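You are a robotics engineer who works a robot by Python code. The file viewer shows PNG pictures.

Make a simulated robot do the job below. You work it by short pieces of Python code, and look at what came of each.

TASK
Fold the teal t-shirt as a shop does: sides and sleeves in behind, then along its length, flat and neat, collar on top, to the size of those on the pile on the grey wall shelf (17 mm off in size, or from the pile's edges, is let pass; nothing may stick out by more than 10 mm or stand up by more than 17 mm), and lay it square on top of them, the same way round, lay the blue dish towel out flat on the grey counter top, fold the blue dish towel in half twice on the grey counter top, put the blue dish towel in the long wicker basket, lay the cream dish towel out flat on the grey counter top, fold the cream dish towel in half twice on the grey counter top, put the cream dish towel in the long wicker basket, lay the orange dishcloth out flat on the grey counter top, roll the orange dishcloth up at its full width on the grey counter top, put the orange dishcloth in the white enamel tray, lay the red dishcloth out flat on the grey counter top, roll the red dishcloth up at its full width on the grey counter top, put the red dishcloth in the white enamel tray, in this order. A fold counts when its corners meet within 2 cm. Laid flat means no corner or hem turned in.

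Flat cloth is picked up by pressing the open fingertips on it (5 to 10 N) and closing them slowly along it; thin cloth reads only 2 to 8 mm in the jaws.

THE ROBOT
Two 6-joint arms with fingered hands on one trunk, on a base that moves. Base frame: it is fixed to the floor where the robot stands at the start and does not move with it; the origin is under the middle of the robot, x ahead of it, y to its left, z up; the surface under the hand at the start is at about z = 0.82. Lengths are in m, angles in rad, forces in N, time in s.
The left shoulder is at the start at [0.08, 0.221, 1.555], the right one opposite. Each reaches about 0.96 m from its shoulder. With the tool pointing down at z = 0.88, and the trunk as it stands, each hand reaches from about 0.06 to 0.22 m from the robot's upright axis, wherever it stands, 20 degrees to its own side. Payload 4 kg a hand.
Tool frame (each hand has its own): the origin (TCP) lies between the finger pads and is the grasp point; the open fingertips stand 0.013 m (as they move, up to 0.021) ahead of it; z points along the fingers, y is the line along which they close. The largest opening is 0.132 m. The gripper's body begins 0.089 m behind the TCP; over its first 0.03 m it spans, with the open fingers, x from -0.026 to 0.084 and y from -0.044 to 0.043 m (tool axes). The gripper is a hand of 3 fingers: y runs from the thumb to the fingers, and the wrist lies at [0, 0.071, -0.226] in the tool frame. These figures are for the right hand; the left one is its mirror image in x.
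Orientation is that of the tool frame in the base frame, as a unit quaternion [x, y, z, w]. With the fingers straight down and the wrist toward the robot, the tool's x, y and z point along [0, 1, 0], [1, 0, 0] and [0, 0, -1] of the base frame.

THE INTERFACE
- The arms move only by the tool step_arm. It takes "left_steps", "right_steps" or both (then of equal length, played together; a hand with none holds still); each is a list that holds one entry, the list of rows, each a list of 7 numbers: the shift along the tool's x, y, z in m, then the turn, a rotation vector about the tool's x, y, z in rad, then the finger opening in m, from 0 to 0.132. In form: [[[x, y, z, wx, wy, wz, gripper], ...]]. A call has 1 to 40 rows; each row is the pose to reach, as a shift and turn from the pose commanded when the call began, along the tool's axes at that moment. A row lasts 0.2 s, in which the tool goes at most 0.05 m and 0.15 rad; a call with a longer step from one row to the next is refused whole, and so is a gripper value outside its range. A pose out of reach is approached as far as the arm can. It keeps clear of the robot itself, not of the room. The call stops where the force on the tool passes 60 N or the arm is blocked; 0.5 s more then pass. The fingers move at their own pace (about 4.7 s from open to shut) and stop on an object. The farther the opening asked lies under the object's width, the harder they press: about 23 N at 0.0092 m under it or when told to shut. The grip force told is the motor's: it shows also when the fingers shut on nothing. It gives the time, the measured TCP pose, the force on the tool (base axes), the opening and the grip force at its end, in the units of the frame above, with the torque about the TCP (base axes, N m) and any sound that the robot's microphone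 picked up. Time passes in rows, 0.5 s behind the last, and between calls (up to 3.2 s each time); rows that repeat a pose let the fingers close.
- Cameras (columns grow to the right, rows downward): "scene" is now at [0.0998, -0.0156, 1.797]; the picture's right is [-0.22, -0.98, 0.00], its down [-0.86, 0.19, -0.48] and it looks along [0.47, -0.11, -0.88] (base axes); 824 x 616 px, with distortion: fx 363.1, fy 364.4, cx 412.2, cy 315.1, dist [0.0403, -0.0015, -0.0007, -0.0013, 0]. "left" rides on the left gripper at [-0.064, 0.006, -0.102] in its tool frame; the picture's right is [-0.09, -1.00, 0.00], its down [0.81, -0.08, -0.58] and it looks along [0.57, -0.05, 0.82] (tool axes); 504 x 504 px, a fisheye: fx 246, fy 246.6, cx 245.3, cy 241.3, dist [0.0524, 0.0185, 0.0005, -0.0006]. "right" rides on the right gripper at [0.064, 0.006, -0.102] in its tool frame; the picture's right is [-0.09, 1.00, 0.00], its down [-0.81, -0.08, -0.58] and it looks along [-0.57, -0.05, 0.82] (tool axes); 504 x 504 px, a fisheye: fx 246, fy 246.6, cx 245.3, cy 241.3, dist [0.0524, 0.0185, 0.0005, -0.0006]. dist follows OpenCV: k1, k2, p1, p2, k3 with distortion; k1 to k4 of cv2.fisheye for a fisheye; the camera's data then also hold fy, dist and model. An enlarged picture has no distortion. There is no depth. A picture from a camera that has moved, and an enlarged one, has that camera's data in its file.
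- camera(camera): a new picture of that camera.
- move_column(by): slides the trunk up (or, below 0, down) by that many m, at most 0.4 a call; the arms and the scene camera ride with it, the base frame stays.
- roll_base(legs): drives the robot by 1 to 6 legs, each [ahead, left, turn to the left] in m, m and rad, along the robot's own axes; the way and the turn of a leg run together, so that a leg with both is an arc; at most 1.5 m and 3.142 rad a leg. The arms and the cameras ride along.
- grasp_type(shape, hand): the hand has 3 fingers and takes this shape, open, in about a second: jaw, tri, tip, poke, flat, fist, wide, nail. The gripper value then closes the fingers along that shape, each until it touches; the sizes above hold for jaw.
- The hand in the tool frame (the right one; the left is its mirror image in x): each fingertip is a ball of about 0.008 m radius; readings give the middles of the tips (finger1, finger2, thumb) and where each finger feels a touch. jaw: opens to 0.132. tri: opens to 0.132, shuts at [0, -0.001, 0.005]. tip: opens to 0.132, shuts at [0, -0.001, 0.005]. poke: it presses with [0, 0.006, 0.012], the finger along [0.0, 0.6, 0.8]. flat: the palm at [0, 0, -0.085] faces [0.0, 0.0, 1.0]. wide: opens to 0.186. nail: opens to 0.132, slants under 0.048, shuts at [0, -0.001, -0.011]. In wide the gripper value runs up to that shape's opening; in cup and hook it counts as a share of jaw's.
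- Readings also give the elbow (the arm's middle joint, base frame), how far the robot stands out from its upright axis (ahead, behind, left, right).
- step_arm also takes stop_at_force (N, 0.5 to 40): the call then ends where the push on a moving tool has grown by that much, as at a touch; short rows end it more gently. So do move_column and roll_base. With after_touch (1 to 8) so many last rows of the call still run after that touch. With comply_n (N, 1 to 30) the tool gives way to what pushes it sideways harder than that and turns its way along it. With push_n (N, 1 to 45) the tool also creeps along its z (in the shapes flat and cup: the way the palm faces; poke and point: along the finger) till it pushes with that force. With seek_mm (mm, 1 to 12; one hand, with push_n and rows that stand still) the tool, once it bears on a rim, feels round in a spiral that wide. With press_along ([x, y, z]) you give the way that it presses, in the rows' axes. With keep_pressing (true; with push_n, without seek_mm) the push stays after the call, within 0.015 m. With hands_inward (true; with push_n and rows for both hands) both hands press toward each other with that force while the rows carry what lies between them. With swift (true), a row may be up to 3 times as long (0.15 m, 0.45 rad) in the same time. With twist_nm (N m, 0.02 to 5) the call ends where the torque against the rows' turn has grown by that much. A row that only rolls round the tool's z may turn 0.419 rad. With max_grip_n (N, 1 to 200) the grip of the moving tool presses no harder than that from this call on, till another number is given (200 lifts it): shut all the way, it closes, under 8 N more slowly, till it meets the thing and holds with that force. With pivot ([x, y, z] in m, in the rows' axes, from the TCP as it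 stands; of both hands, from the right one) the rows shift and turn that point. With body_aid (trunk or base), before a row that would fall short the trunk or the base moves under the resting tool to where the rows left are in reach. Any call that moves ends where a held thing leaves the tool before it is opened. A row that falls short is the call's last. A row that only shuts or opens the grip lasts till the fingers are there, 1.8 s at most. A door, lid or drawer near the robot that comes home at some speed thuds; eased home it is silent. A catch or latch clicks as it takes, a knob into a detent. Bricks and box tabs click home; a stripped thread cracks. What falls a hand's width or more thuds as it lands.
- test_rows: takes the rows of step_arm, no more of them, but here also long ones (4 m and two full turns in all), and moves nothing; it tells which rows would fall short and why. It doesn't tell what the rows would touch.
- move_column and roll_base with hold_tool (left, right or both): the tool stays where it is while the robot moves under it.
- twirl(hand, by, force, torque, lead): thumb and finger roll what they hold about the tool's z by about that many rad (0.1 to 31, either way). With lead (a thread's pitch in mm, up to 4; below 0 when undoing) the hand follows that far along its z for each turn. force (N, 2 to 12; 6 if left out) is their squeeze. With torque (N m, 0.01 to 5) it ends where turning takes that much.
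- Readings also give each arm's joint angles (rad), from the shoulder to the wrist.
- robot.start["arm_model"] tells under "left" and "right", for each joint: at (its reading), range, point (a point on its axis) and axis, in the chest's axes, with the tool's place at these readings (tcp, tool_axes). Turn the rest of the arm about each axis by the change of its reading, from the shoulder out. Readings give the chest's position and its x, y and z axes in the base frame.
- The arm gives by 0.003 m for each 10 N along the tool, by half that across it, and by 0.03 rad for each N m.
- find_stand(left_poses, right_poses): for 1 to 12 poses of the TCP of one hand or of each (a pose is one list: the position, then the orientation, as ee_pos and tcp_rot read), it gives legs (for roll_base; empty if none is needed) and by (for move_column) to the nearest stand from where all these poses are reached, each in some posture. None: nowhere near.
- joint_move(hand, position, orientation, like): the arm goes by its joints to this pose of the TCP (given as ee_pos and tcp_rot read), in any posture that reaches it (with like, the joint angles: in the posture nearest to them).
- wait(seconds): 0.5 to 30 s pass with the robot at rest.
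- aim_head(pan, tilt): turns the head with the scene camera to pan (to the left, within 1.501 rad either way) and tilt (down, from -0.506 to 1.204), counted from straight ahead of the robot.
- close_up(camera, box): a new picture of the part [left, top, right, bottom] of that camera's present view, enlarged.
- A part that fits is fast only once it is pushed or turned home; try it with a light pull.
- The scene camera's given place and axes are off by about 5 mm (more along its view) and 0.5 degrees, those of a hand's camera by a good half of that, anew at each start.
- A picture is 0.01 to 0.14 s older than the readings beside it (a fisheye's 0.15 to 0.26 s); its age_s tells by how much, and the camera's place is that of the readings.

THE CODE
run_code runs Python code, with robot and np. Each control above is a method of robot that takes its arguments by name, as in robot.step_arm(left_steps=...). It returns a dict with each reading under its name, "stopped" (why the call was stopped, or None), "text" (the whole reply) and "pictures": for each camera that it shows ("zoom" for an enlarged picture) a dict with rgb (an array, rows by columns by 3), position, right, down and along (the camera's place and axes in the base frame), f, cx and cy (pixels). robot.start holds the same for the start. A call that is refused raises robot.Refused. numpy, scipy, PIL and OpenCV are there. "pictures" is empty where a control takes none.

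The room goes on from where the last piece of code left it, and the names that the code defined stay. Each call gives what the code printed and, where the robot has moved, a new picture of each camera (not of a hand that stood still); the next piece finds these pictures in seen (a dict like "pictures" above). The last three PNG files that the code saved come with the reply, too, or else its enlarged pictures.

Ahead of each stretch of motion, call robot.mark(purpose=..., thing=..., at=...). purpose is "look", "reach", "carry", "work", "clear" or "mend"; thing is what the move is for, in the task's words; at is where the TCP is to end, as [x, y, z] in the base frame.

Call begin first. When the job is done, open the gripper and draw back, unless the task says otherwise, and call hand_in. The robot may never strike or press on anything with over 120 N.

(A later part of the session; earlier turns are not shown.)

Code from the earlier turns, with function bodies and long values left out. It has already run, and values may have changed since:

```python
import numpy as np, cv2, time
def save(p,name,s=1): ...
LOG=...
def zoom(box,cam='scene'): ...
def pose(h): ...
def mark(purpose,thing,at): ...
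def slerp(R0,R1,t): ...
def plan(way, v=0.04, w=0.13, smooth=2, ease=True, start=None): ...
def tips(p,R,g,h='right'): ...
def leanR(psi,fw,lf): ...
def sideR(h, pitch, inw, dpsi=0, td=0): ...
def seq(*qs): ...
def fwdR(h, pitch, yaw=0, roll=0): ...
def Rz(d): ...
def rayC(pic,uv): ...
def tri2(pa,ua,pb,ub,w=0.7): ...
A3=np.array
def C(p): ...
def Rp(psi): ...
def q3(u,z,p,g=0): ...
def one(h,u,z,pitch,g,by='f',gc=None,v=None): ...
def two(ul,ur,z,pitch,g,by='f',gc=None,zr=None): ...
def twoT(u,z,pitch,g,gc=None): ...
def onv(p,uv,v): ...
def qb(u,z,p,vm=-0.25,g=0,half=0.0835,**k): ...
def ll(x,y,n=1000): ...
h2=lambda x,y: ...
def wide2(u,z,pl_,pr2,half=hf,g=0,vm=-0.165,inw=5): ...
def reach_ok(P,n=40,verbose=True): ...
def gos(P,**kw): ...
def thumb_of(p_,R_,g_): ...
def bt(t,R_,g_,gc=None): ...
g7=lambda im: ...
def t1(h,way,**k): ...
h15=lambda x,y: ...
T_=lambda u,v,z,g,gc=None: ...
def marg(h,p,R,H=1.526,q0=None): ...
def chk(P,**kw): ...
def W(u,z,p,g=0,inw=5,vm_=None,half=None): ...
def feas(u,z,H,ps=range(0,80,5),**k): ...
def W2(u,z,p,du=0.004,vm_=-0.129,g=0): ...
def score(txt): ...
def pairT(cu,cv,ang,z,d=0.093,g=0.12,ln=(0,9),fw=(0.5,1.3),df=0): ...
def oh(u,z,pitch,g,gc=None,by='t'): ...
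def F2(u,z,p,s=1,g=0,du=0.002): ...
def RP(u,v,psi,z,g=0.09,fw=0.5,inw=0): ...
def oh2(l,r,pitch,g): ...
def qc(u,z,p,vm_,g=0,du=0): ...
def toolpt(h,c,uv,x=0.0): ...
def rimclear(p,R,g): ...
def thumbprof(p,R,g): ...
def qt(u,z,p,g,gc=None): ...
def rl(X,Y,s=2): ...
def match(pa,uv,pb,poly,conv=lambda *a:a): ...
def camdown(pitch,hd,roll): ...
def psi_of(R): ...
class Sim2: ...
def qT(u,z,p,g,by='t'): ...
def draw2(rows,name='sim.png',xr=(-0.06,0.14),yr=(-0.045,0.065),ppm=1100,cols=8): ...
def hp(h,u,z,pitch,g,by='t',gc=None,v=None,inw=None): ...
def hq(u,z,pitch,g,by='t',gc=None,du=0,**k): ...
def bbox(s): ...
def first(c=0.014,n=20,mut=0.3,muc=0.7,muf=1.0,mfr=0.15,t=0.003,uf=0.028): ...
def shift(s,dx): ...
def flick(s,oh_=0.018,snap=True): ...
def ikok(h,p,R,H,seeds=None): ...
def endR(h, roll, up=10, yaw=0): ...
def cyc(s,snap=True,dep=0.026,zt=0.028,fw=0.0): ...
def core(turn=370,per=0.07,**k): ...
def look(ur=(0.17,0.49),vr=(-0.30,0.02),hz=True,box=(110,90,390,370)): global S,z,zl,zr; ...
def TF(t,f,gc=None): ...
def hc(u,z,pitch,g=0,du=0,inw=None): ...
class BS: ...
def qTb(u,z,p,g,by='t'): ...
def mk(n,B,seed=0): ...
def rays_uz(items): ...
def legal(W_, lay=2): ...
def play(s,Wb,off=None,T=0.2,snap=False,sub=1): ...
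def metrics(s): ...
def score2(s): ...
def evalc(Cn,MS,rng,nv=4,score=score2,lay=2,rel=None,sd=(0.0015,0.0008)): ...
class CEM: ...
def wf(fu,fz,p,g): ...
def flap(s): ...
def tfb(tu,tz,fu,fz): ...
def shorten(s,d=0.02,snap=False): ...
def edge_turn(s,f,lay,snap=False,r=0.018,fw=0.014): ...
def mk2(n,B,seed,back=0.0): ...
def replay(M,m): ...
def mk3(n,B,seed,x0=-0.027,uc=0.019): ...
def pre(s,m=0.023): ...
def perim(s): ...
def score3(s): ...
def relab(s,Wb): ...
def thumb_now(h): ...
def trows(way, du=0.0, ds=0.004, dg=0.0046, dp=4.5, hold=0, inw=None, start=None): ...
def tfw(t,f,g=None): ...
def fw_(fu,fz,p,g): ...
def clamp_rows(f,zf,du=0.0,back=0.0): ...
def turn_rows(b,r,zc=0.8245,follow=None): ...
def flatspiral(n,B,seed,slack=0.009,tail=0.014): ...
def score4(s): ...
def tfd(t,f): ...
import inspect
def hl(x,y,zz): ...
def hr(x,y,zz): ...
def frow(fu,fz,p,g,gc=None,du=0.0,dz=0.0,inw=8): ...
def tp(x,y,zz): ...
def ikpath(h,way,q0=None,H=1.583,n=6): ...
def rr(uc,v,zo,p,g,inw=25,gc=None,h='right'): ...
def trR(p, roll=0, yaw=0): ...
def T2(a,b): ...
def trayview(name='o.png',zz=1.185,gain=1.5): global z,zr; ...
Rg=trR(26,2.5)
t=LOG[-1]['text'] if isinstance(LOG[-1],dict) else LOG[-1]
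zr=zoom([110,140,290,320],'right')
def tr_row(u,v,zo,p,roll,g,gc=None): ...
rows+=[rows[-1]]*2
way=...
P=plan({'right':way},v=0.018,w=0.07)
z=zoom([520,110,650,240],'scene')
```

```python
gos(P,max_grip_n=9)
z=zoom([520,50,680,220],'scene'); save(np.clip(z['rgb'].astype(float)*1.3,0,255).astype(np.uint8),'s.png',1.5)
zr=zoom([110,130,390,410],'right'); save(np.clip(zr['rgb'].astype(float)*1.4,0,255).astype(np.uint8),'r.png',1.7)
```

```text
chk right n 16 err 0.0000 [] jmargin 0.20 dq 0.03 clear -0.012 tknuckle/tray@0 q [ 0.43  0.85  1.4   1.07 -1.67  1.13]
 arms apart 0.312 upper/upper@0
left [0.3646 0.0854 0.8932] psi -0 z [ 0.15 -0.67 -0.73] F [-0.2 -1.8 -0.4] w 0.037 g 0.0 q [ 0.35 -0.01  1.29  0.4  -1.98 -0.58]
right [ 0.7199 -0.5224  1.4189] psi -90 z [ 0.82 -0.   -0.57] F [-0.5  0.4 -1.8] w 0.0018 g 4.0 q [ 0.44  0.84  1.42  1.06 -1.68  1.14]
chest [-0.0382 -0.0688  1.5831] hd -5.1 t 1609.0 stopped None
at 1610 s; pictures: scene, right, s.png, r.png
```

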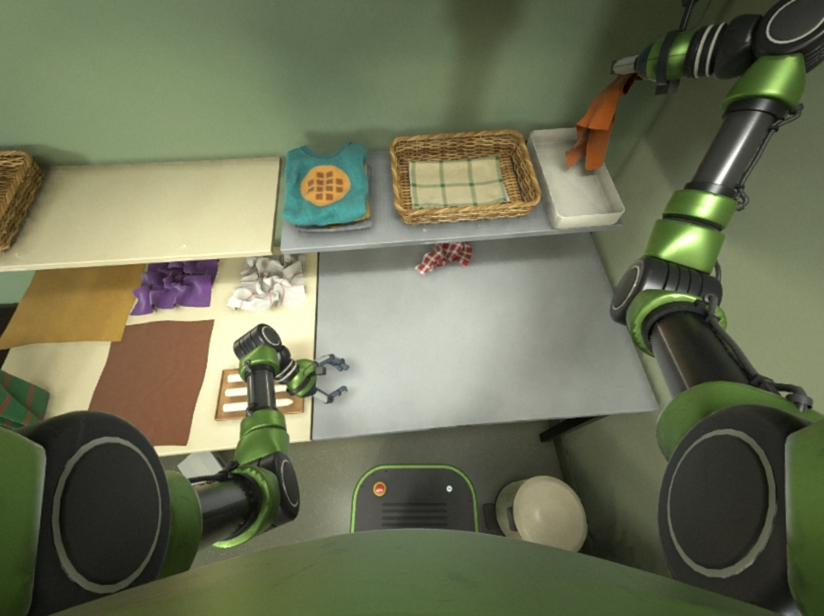

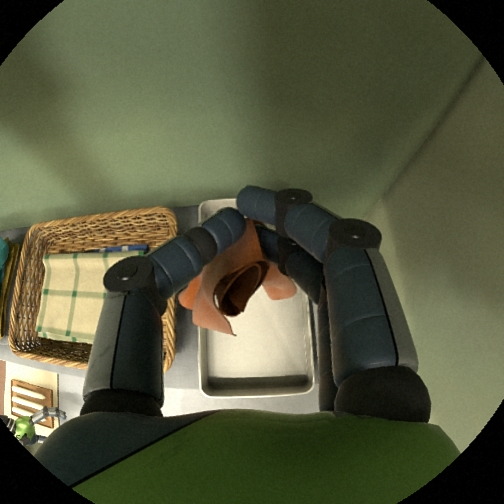

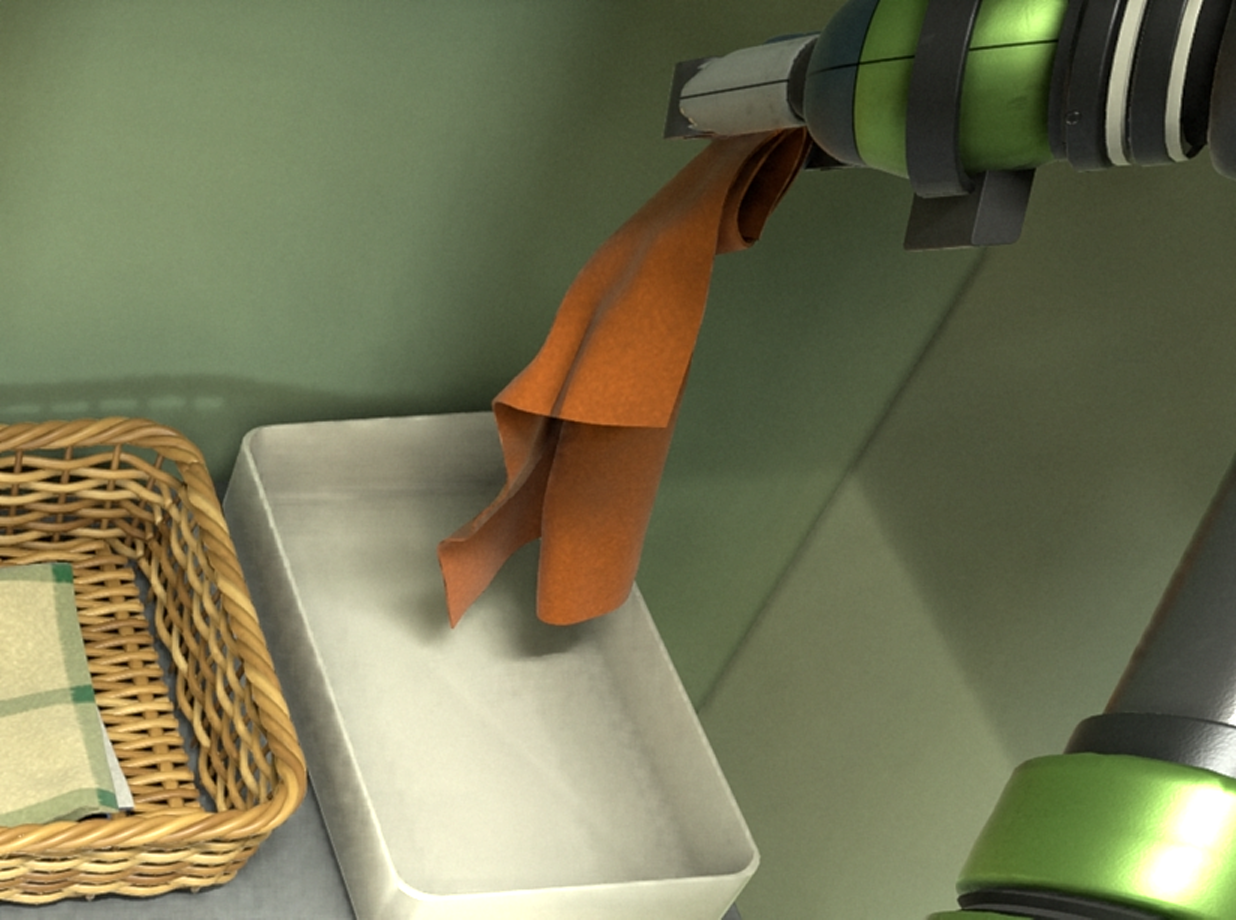

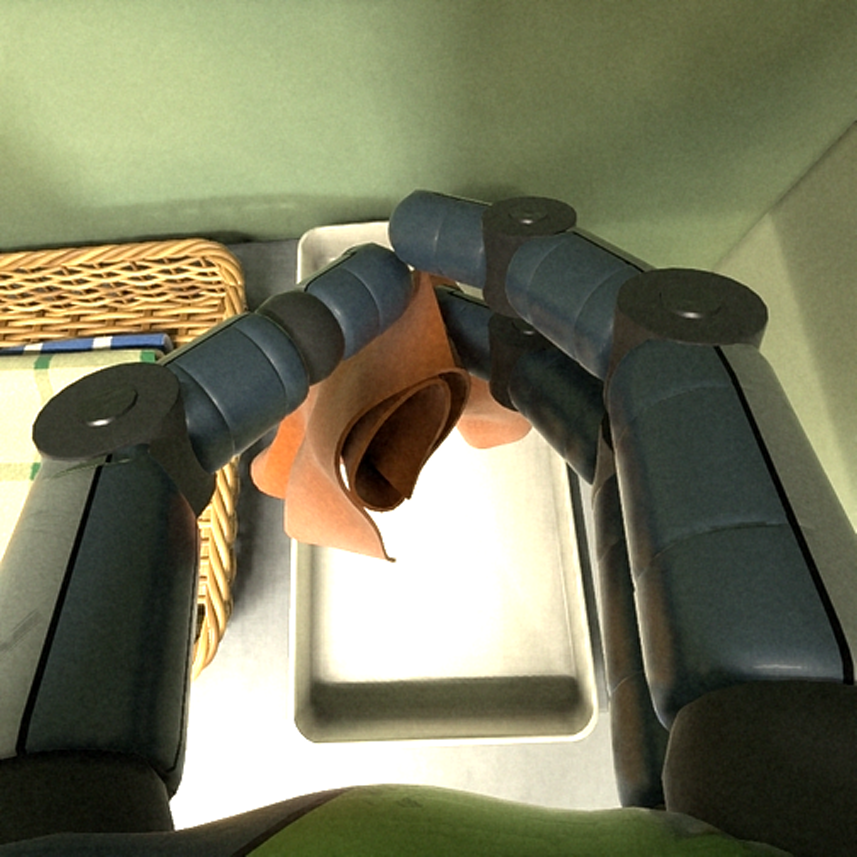

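```python
p,R=pose('right')
def T2(a,b,sa=1.7,sb=1.5):
    r=tri2(zr,(a[0]/sa,a[1]/sa),z,(b[0]/sb,b[1]/sb)); print(np.round(r[0],3),round(r[1],4),'rel',np.round(A3(r[0])-p,3)); return A3(r[0])
c1=T2((392,560),(668,427)); c2=T2((288,535),(555,418)); c3=T2((255,480),(497,402)); c4=T2((340,460),(716,255)); c5=T2((408,497),(755,241)); c6=T2((365,512),(700,325))
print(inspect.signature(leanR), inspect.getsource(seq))
```

```text
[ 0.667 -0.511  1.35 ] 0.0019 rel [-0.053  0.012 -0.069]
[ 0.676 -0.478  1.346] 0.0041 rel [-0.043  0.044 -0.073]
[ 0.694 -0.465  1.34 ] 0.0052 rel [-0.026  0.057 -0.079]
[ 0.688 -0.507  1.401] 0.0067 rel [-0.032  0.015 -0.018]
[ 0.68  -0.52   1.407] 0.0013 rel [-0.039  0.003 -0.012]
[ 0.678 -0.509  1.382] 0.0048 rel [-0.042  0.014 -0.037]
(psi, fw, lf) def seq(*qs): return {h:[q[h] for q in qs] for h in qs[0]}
at 1610 s; pictures: none, as the robot has not moved
```

```python
gl=0.037
wr=[((0.705,-0.52,1.465),trR(60),0),((0.62,-0.49,1.48),trR(66),0),((0.52,-0.42,1.46),fwdR('right',72,3),0),((0.475,-0.30,1.35),fwdR('right',74,4),0),((0.475,-0.225,1.245),fwdR('right',70,0),0)]
p0,R0=pose('left'); RL=fwdR('left',68,30)
wl=[((0.365,0.08,0.905),slerp(R0,RL,0.12),0.037),((0.365,0.07,0.925),slerp(R0,RL,0.35),0.037),((0.365,0.04,0.955),slerp(R0,RL,0.6),0.033),((0.365,-0.02,0.985),slerp(R0,RL,0.85),0.029),((0.37,-0.075,1.0),RL,0.025)]
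P=plan({'right':wr,'left':wl},v=0.022,w=0.10); print(chk(P))
```

```text
chk right n 28 err 0.0001 [] jmargin 0.11 dq 0.10 clear 0.117 wrist/rwall@0 q [-0.09 -0.32  2.32  0.88 -0.99  0.99]
 chk left n 28 err 0.0001 [] jmargin 0.03 dq 0.08 clear 0.070 tknuckle/counter@0 q [-0.22 -0.47  1.71  1.46 -0.9   0.06]
 arms apart 0.203 cam/palm@27
at 1610 s; pictures: none, as the robot has not moved
```

```python
P['left']=[(p,R,0.037 if i<14 else 0.032 if i<20 else 0.027) for i,(p,R,_) in enumerate(P['left'])]
mark('mend','orange dishcloth',wr[-1][0])
gos(P,max_grip_n=9)
z=zoom([380,190,560,370],'scene'); save(z['rgb'],'s.png',1.5)
```

```text
chk right n 28 err 0.0001 [] jmargin 0.11 dq 0.10 clear 0.117 wrist/rwall@0 q [-0.09 -0.32  2.32  0.88 -0.99  0.99]
 chk left n 28 err 0.0001 [] jmargin 0.03 dq 0.08 clear 0.070 tknuckle/counter@0 q [-0.22 -0.47  1.71  1.46 -0.9   0.06]
 arms apart 0.203 cam/palm@27
left [ 0.37   -0.0747  1.0001] psi 60 z [ 0.8  -0.47 -0.38] F [-0.7 -2.   0.2] w 0.028 g 0.1 q [-0.22 -0.47  1.71  1.45 -0.91  0.07]
right [ 0.4743 -0.2261  1.2447] psi -90 z [ 0.94  0.01 -0.34] F [-1.2  1.  -2.1] w 0.0018 g 3.8 q [-0.08 -0.32  2.32  0.9  -1.    0.97]
chest [-0.0411 -0.0677  1.5831] hd -5.1 t 1617.5 stopped None
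at 1618 s; pictures: scene, right, left, s.png
```

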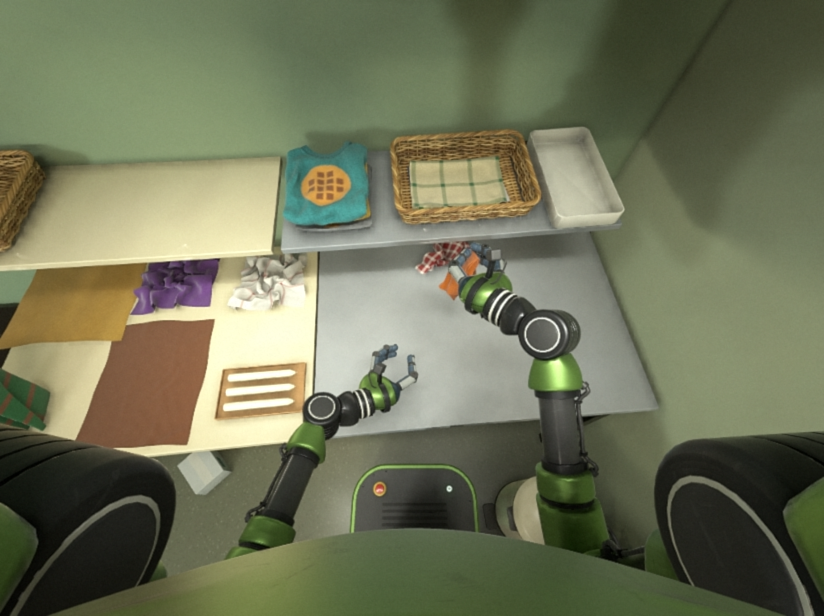

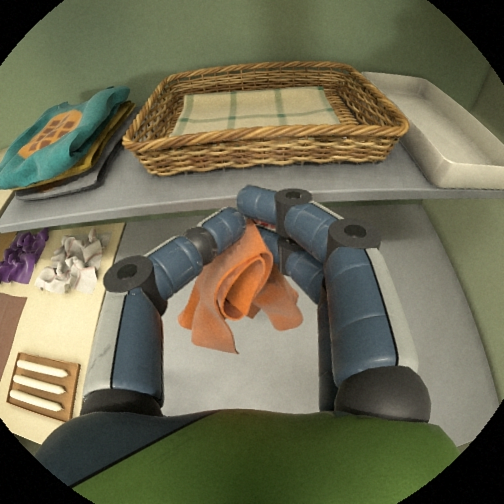

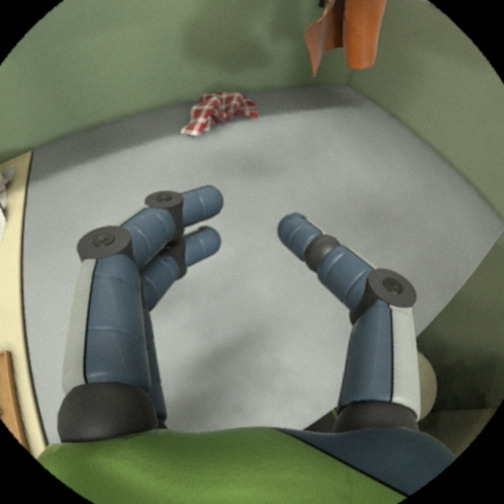

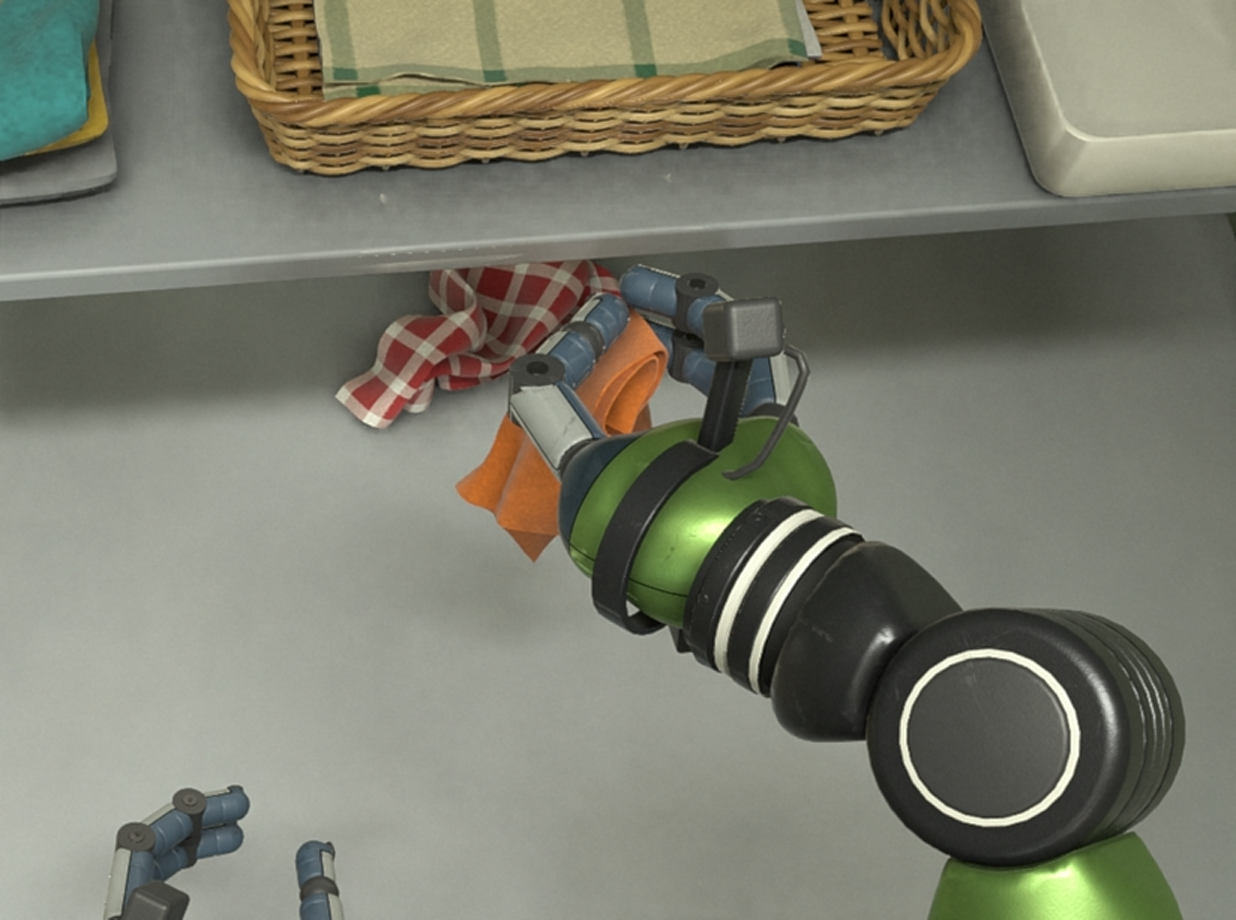

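```python
zl=zoom([275,0,395,110],'left'); save(zl['rgb'],'l.png',1.6)
z=zoom([430,250,490,310],'scene'); save(z['rgb'],'s.png',1.2)
zr=zoom([160,230,320,370],'right'); save(zr['rgb'],'r.png',1.6)
```

```text
at 1619 s; pictures: l.png, s.png, r.png
```

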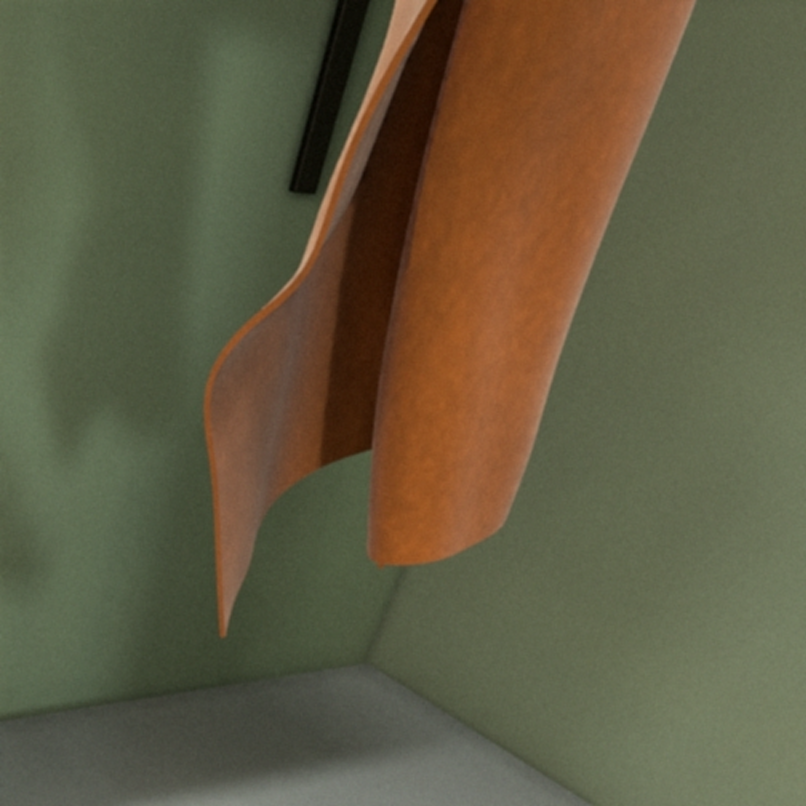

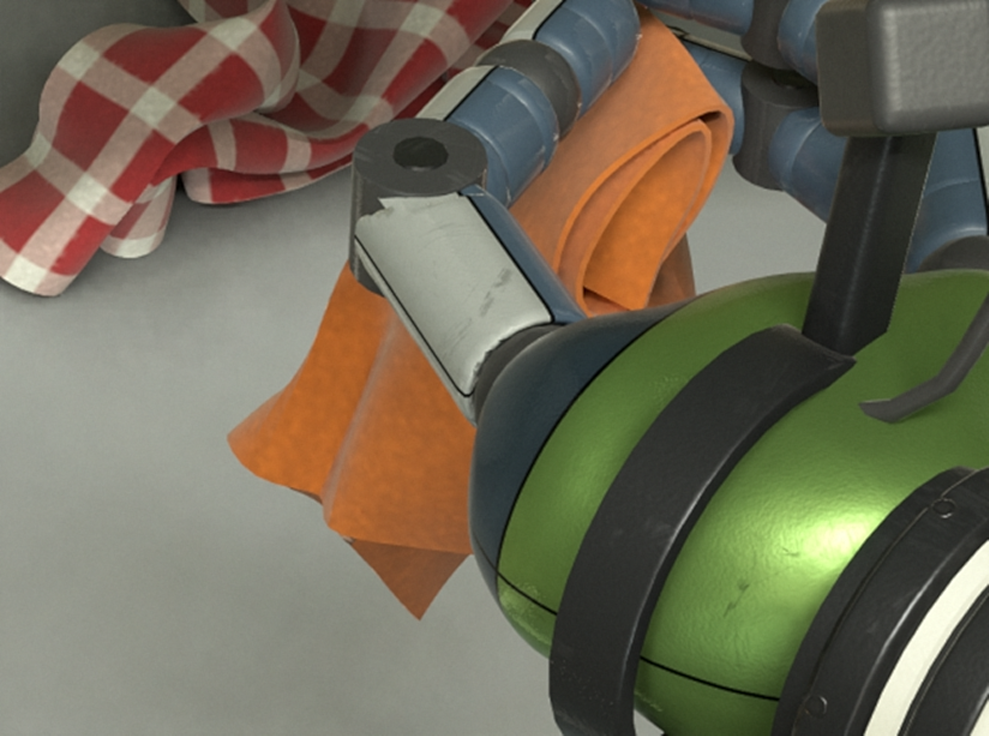

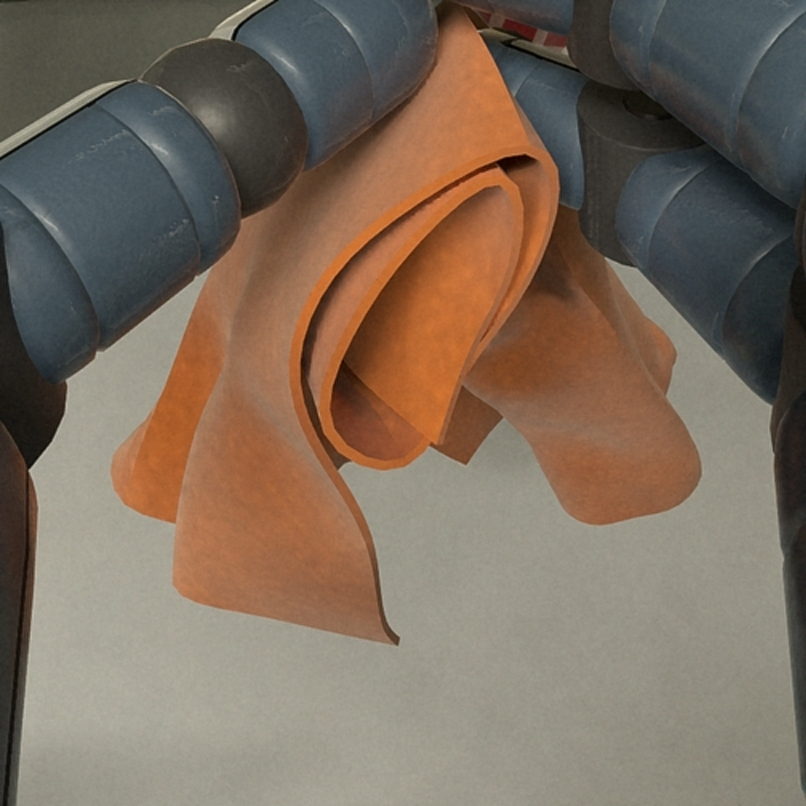

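```python
def T(c1,a,s1,c2,b,s2):
    r=tri2(c1,(a[0]/s1,a[1]/s1),c2,(b[0]/s2,b[1]/s2)); print(np.round(r[0],4),round(r[1],4)); return A3(r[0])
cA=T(zl,(224,636),1.6,z,(420,619),1.2); cB=T(zl,(224,636),1.6,zr,(466,464),1.6)
e1=T(zl,(208,420),1.6,z,(345,540),1.2); e2=T(zl,(262,520),1.6,z,(468,556),1.2); e3=T(zl,(262,520),1.6,zr,(502,415),1.6)
u1=T(z,(322,520),1.2,zr,(175,588),1.6)
print(rayC(zl,(224/1.6,636/1.6)))
```

```text
[ 0.5006 -0.2225  1.015 ] 0.0031
[ 0.4967 -0.2185  1.0167] 0.0033
[ 0.5011 -0.2018  1.0532] 0.0007
[ 0.5054 -0.2295  1.0351] 0.0003
[ 0.5054 -0.229   1.0352] 0.0009
[ 0.4369 -0.1801  1.1693] 0.0022
(array([ 0.6449, -0.3696,  0.95  ]), array([ 0.671 , -0.6782, -0.2997]))
at 1619 s; pictures: none, as the robot has not moved
```

```python
pr,Rr=pose('right'); c0_=A3([0.499,-0.2205,1.016]); prn=A3([0.475,-0.215,1.245]); cn=prn+Rz(25)@(c0_-pr)
RL=fwdR('left',80,48); tgt=cn+A3([0.001,0.001,0.021]); d=RL[:,2]
print(cn,tgt)
P=plan({'right':[(0.5*(pr+prn),Rz(14)@Rr,0),(prn,Rz(25)@Rr,0)],'left':[(tgt-0.09*d+A3([0,0,-0.015]),fwdR('left',76,42),0.027),(tgt-0.04*d,RL,0.027)]},v=0.016,w=0.06)
print(chk(P))
mark('mend','orange dishcloth',tgt)
if '[]' in chk(P).split('\n')[0] and '[]' in chk(P).split('\n')[1]:
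    gos(P,max_grip_n=9)
    zl=zoom([170,60,370,260],'left'); save(zl['rgb'],'l.png',1.6)
    z=zoom([400,250,500,350],'scene'); save(z['rgb'],'s.png',1.2)
    zr=zoom([160,230,320,370],'right'); save(zr['rgb'],'r.png',1.6)
```

```text
[ 0.495  -0.1995  1.0163] [ 0.496  -0.1985  1.0373]
 chk right n 12 err 0.0000 [] jmargin 0.26 dq 0.07 clear 0.109 fknuckle/shelf@11 q [ 0.16 -0.15  2.16  1.27 -1.55  0.7 ]
 chk left n 12 err 0.0001 [] jmargin 0.70 dq 0.05 clear 0.095 fknuckle/shelf@11 q [-0.22 -0.07  1.38  1.52 -1.21 -0.11]
 arms apart 0.119 cam/tknuckle@11

 chk right n 12 err 0.0000 [] jmargin 0.26 dq 0.07 clear 0.109 fknuckle/shelf@11 q [ 0.16 -0.15  2.16  1.27 -1.55  0.7 ]
 chk left n 12 err 0.0001 [] jmargin 0.70 dq 0.05 clear 0.095 fknuckle/shelf@11 q [-0.22 -0.07  1.38  1.52 -1.21 -0.11]
 arms apart 0.119 cam/tknuckle@11
left [ 0.4699 -0.1691  1.0443] psi 42 z [ 0.66 -0.73 -0.17] F [-1.4 -2.  -0.2] w 0.028 g 0.1 q [-0.22 -0.08  1.4   1.52 -1.2  -0.11]
right [ 0.4755 -0.2152  1.2449] psi -65 z [ 0.85  0.4  -0.34] F [ 0.1  0.6 -0.4] w 0.0018 g 3.7 q [ 0.16 -0.16  2.18  1.27 -1.55  0.7 ]
chest [-0.0398 -0.0682  1.5831] hd -5.1 t 1621.9 stopped None
at 1622 s; pictures: scene, right, left, l.png, s.png, r.png
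```

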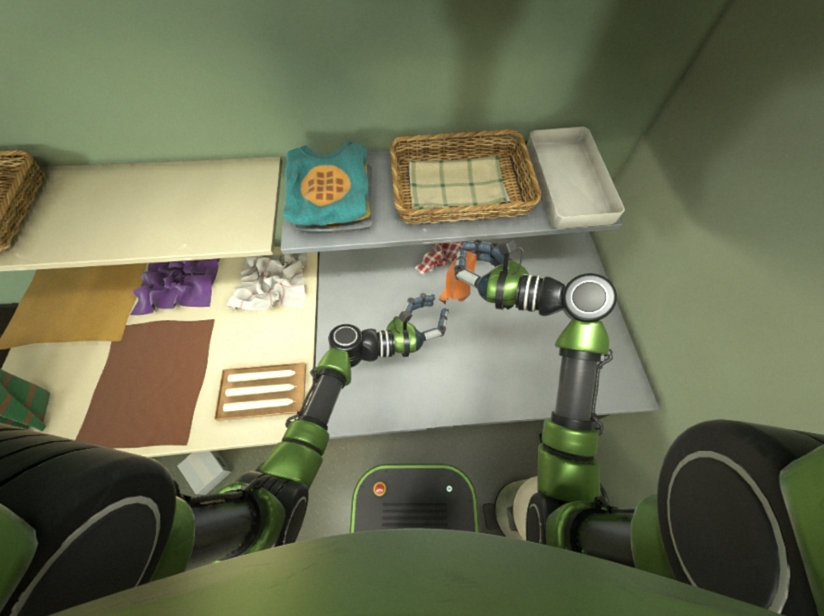

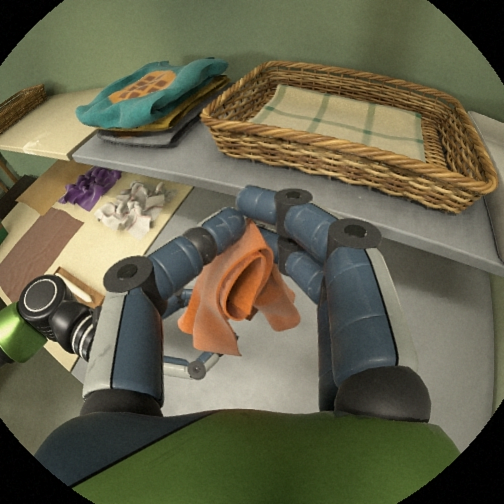

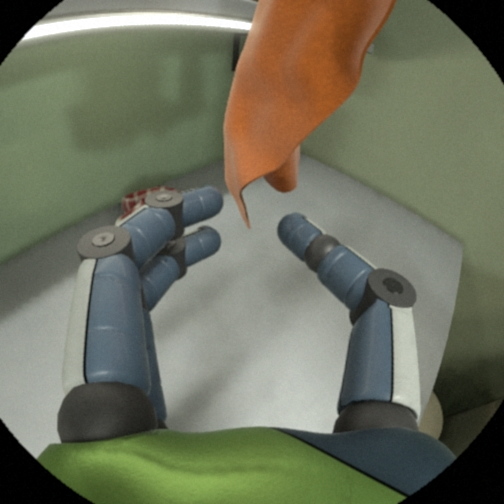

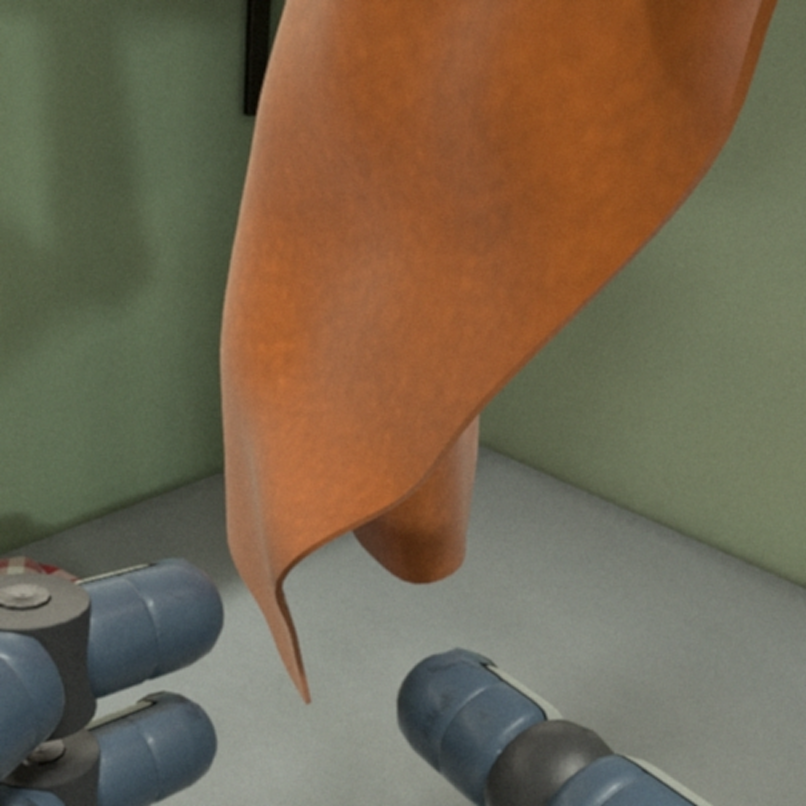

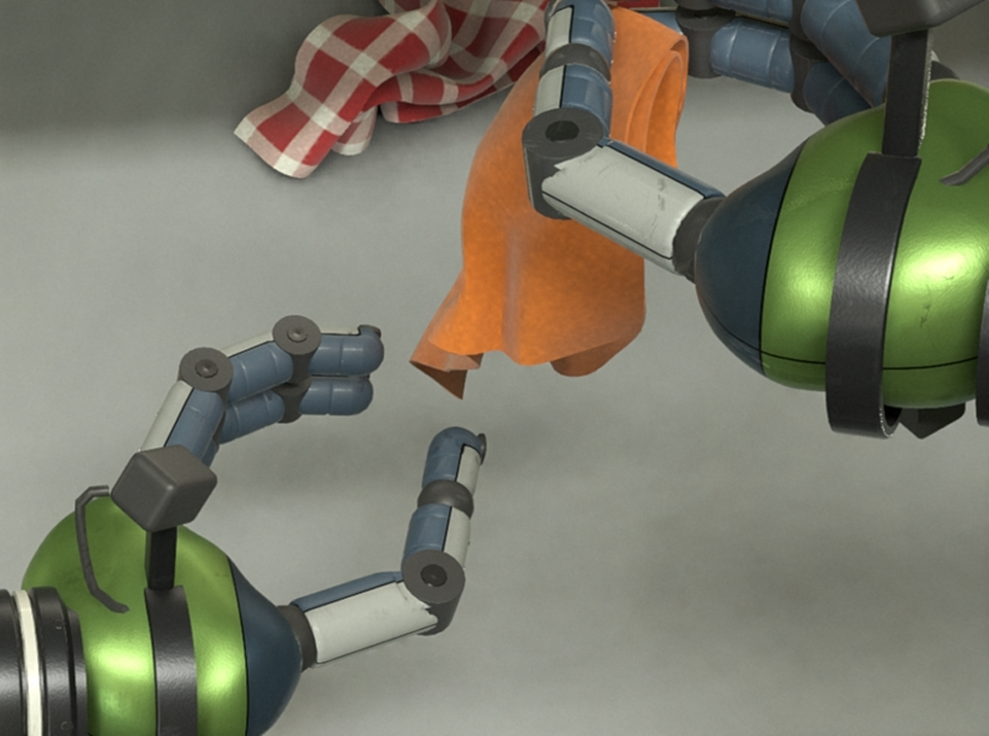

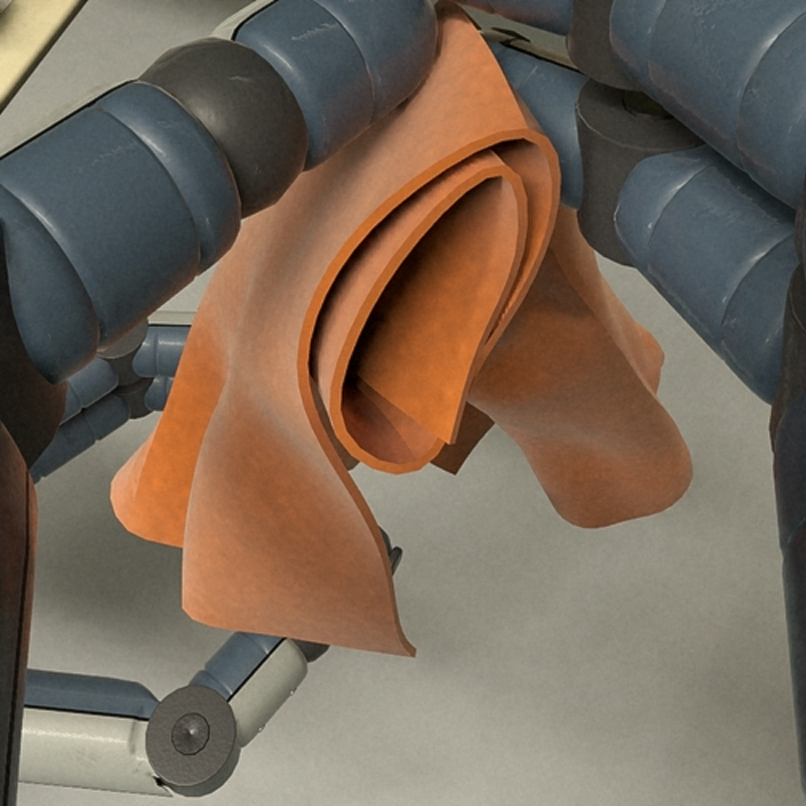

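```python
cA=T(zl,(309,702),1.6,z,(462,399),1.2); cB=T(zl,(309,702),1.6,zr,(455,474),1.6); e1=T(zl,(280,582),1.6,z,(411,361),1.2)
pl,Rl=pose('left'); print(np.round(Rl.T@(cA-pl),4),np.round(Rl.T@(cB-pl),4),np.round(Rl.T@(e1-pl),4))
```

```text
[ 0.4915 -0.1994  1.0134] 0.0046
[ 0.4878 -0.1953  1.0175] 0.0021
[ 0.4847 -0.1787  1.0556] 0.0042
[ 0.0241 -0.0046  0.0417] [ 0.021  -0.0046  0.0355] [-0.0141  0.0045  0.0149]
at 1622 s; pictures: none, as the robot has not moved
```

```python
t=pl+Rl@A3([0.0035,-0.0015,0.035])
rows=[(pl+(t-pl)*a,Rl,g) for a,g in ((0.2,0.027),(0.5,0.027),(0.8,0.023),(1,0.019),(1,0.014),(1,0),(1,0))]
gos({'left':rows},max_grip_n=9)
zl=zoom([170,100,370,300],'left'); save(zl['rgb'],'l.png',1.6)
z=zoom([400,250,500,350],'scene'); save(z['rgb'],'s.png',1.2)
```

```text
chk left n 7 err 0.0000 [] jmargin 0.82 dq 0.04 clear 0.090 fknuckle/shelf@3 q [-0.28  0.02  1.26  1.55 -1.15 -0.15]
 arms apart 0.115 cam/tknuckle@3
left [ 0.4922 -0.1951  1.0351] psi 42 z [ 0.66 -0.73 -0.17] F [-1.5 -2.2 -0.1] w 0.0 g 9.0 q [-0.28  0.01  1.27  1.55 -1.15 -0.15]
right [ 0.4755 -0.2152  1.2448] psi -65 z [ 0.85  0.4  -0.34] F [ 0.2  0.6 -0.6] w 0.0018 g 4.4 q [ 0.16 -0.16  2.18  1.27 -1.55  0.7 ]
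chest [-0.0398 -0.0683  1.5831] hd -5.1 t 1625.5 stopped None
at 1626 s; pictures: scene, left, l.png, s.png
```

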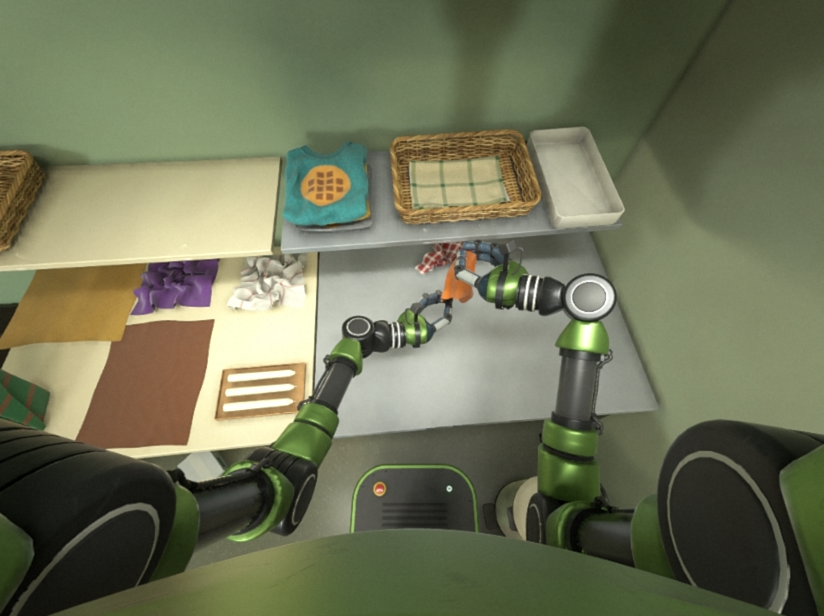

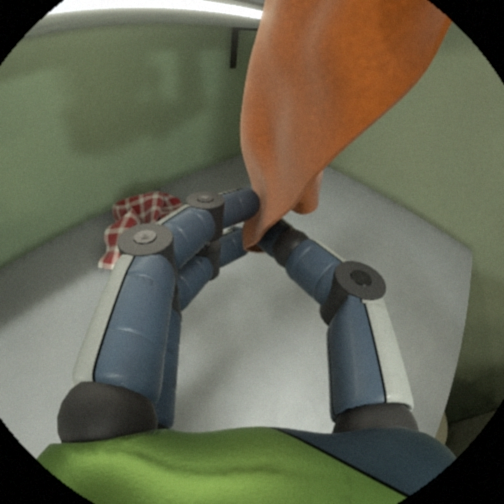

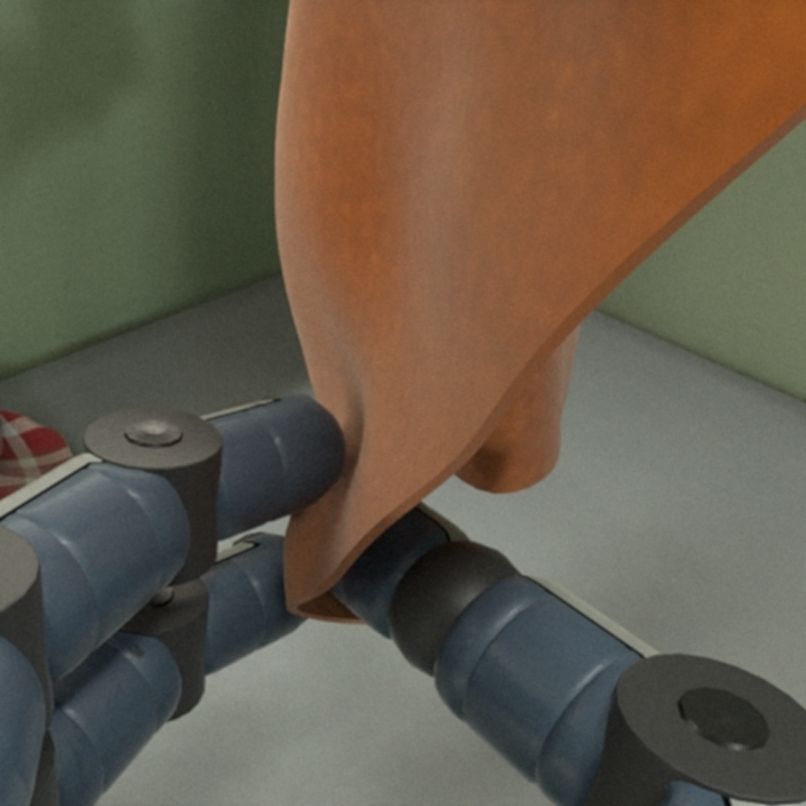

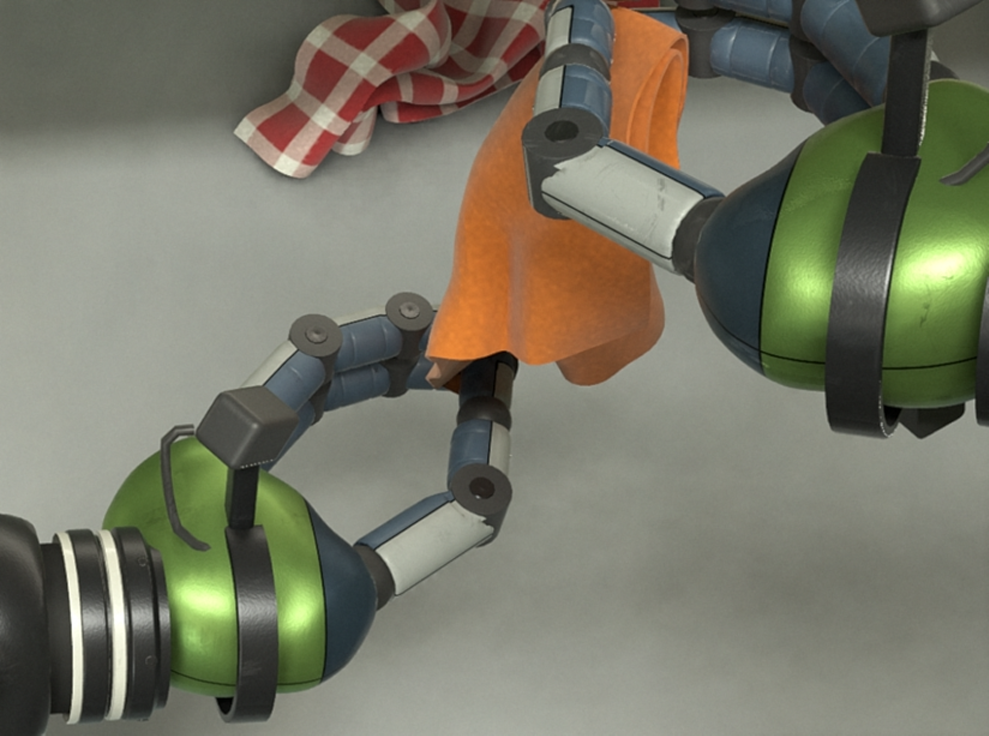

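```python
pl,Rl=pose('left'); pr,Rr=pose('right'); RL=sideR('left',56,10)
wl=[((0.49,-0.16,1.055),slerp(Rl,RL,0.3),0),((0.485,-0.105,1.105),slerp(Rl,RL,0.7),0),((0.48,-0.08,1.16),RL,0)]
wr=[((0.475,-0.235,1.225),fwdR('right',70,25),0),((0.475,-0.255,1.18),fwdR('right',70,26),0),((0.475,-0.255,1.12),fwdR('right',70,28),0)]
P=plan({'left':wl,'right':wr},v=0.016,w=0.12)
print(max(np.linalg.norm(a[0]-b[0]) for a,b in zip(P['left'],P['right'])))
eL=P['left'][-1]; eR=P['right'][-1]
P['left']+=[eL]; P['right']+=[(eR[0],eR[1],0.016)]
print(chk(P))
mark('mend','orange dishcloth',wl[-1][0])
if gos(P,max_grip_n=9):
    P=plan({'right':[((0.445,-0.285,1.09),fwdR('right',71,29),0.022),((0.405,-0.30,1.03),fwdR('right',72,30),0.027)]},v=0.018,w=0.1)
    P['right']=[(p,R,0.022 if i<3 else 0.027) for i,(p,R,_) in enumerate(P['right'])]
    gos(P)
    z=zoom([340,210,520,390],'scene'); save(z['rgb'],'s.png',1.5)
```

```text
0.20863441303307442
 chk left n 15 err 0.0000 [] jmargin 0.22 dq 0.16 clear 0.056 fknuckle/shelf@6 q [-0.5  -0.05  2.14 -0.04 -1.79  0.44]
 chk right n 15 err 0.0001 [] jmargin 0.38 dq 0.05 clear 0.076 fknuckle/shelf@14 q [ 0.29 -0.14  1.8   1.31 -1.62  0.3 ]
 arms apart 0.061 cam/tknuckle@6

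 chk left n 15 err 0.0000 [] jmargin 0.22 dq 0.16 clear 0.056 fknuckle/shelf@6 q [-0.5  -0.05  2.14 -0.04 -1.79  0.44]
 chk right n 15 err 0.0001 [] jmargin 0.38 dq 0.05 clear 0.076 fknuckle/shelf@14 q [ 0.29 -0.14  1.8   1.31 -1.62  0.3 ]
 arms apart 0.061 cam/tknuckle@6
left [ 0.48   -0.0792  1.16  ] psi 0 z [ 0.81 -0.18 -0.55] F [-0.5 -0.3  0.1] w 0.0 g 8.9 q [-0.5  -0.06  2.15 -0.03 -1.79  0.44]
right [ 0.4744 -0.2546  1.1197] psi -62 z [ 0.83  0.44 -0.34] F [0.4 0.9 1.1] w 0.0154 g 0.0 q [ 0.29 -0.15  1.81  1.31 -1.62  0.3 ]
chest [-0.04   -0.0685  1.5831] hd -5.1 t 1630.6 stopped None
 chk right n 9 err 0.0001 [] jmargin 0.20 dq 0.06 clear 0.079 fknuckle/shelf@0 q [ 0.54 -0.19  1.55  1.26 -1.81 -0.08]
 arms apart 0.112 cam/tknuckle@0
left [ 0.48   -0.0793  1.16  ] psi 0 z [ 0.82 -0.18 -0.55] F [-0.7 -0.4  0.5] w 0.0 g 9.1 q [-0.5  -0.06  2.15 -0.03 -1.79  0.44]
right [ 0.405  -0.3007  1.0305] psi -60 z [ 0.82  0.48 -0.32] F [0.2 1.2 0.1] w 0.0262 g 0.0 q [ 0.55 -0.19  1.56  1.26 -1.82 -0.07]
chest [-0.0402 -0.0685  1.5831] hd -5.1 t 1633.1 stopped None
at 1633 s; pictures: scene, right, left, s.png
```

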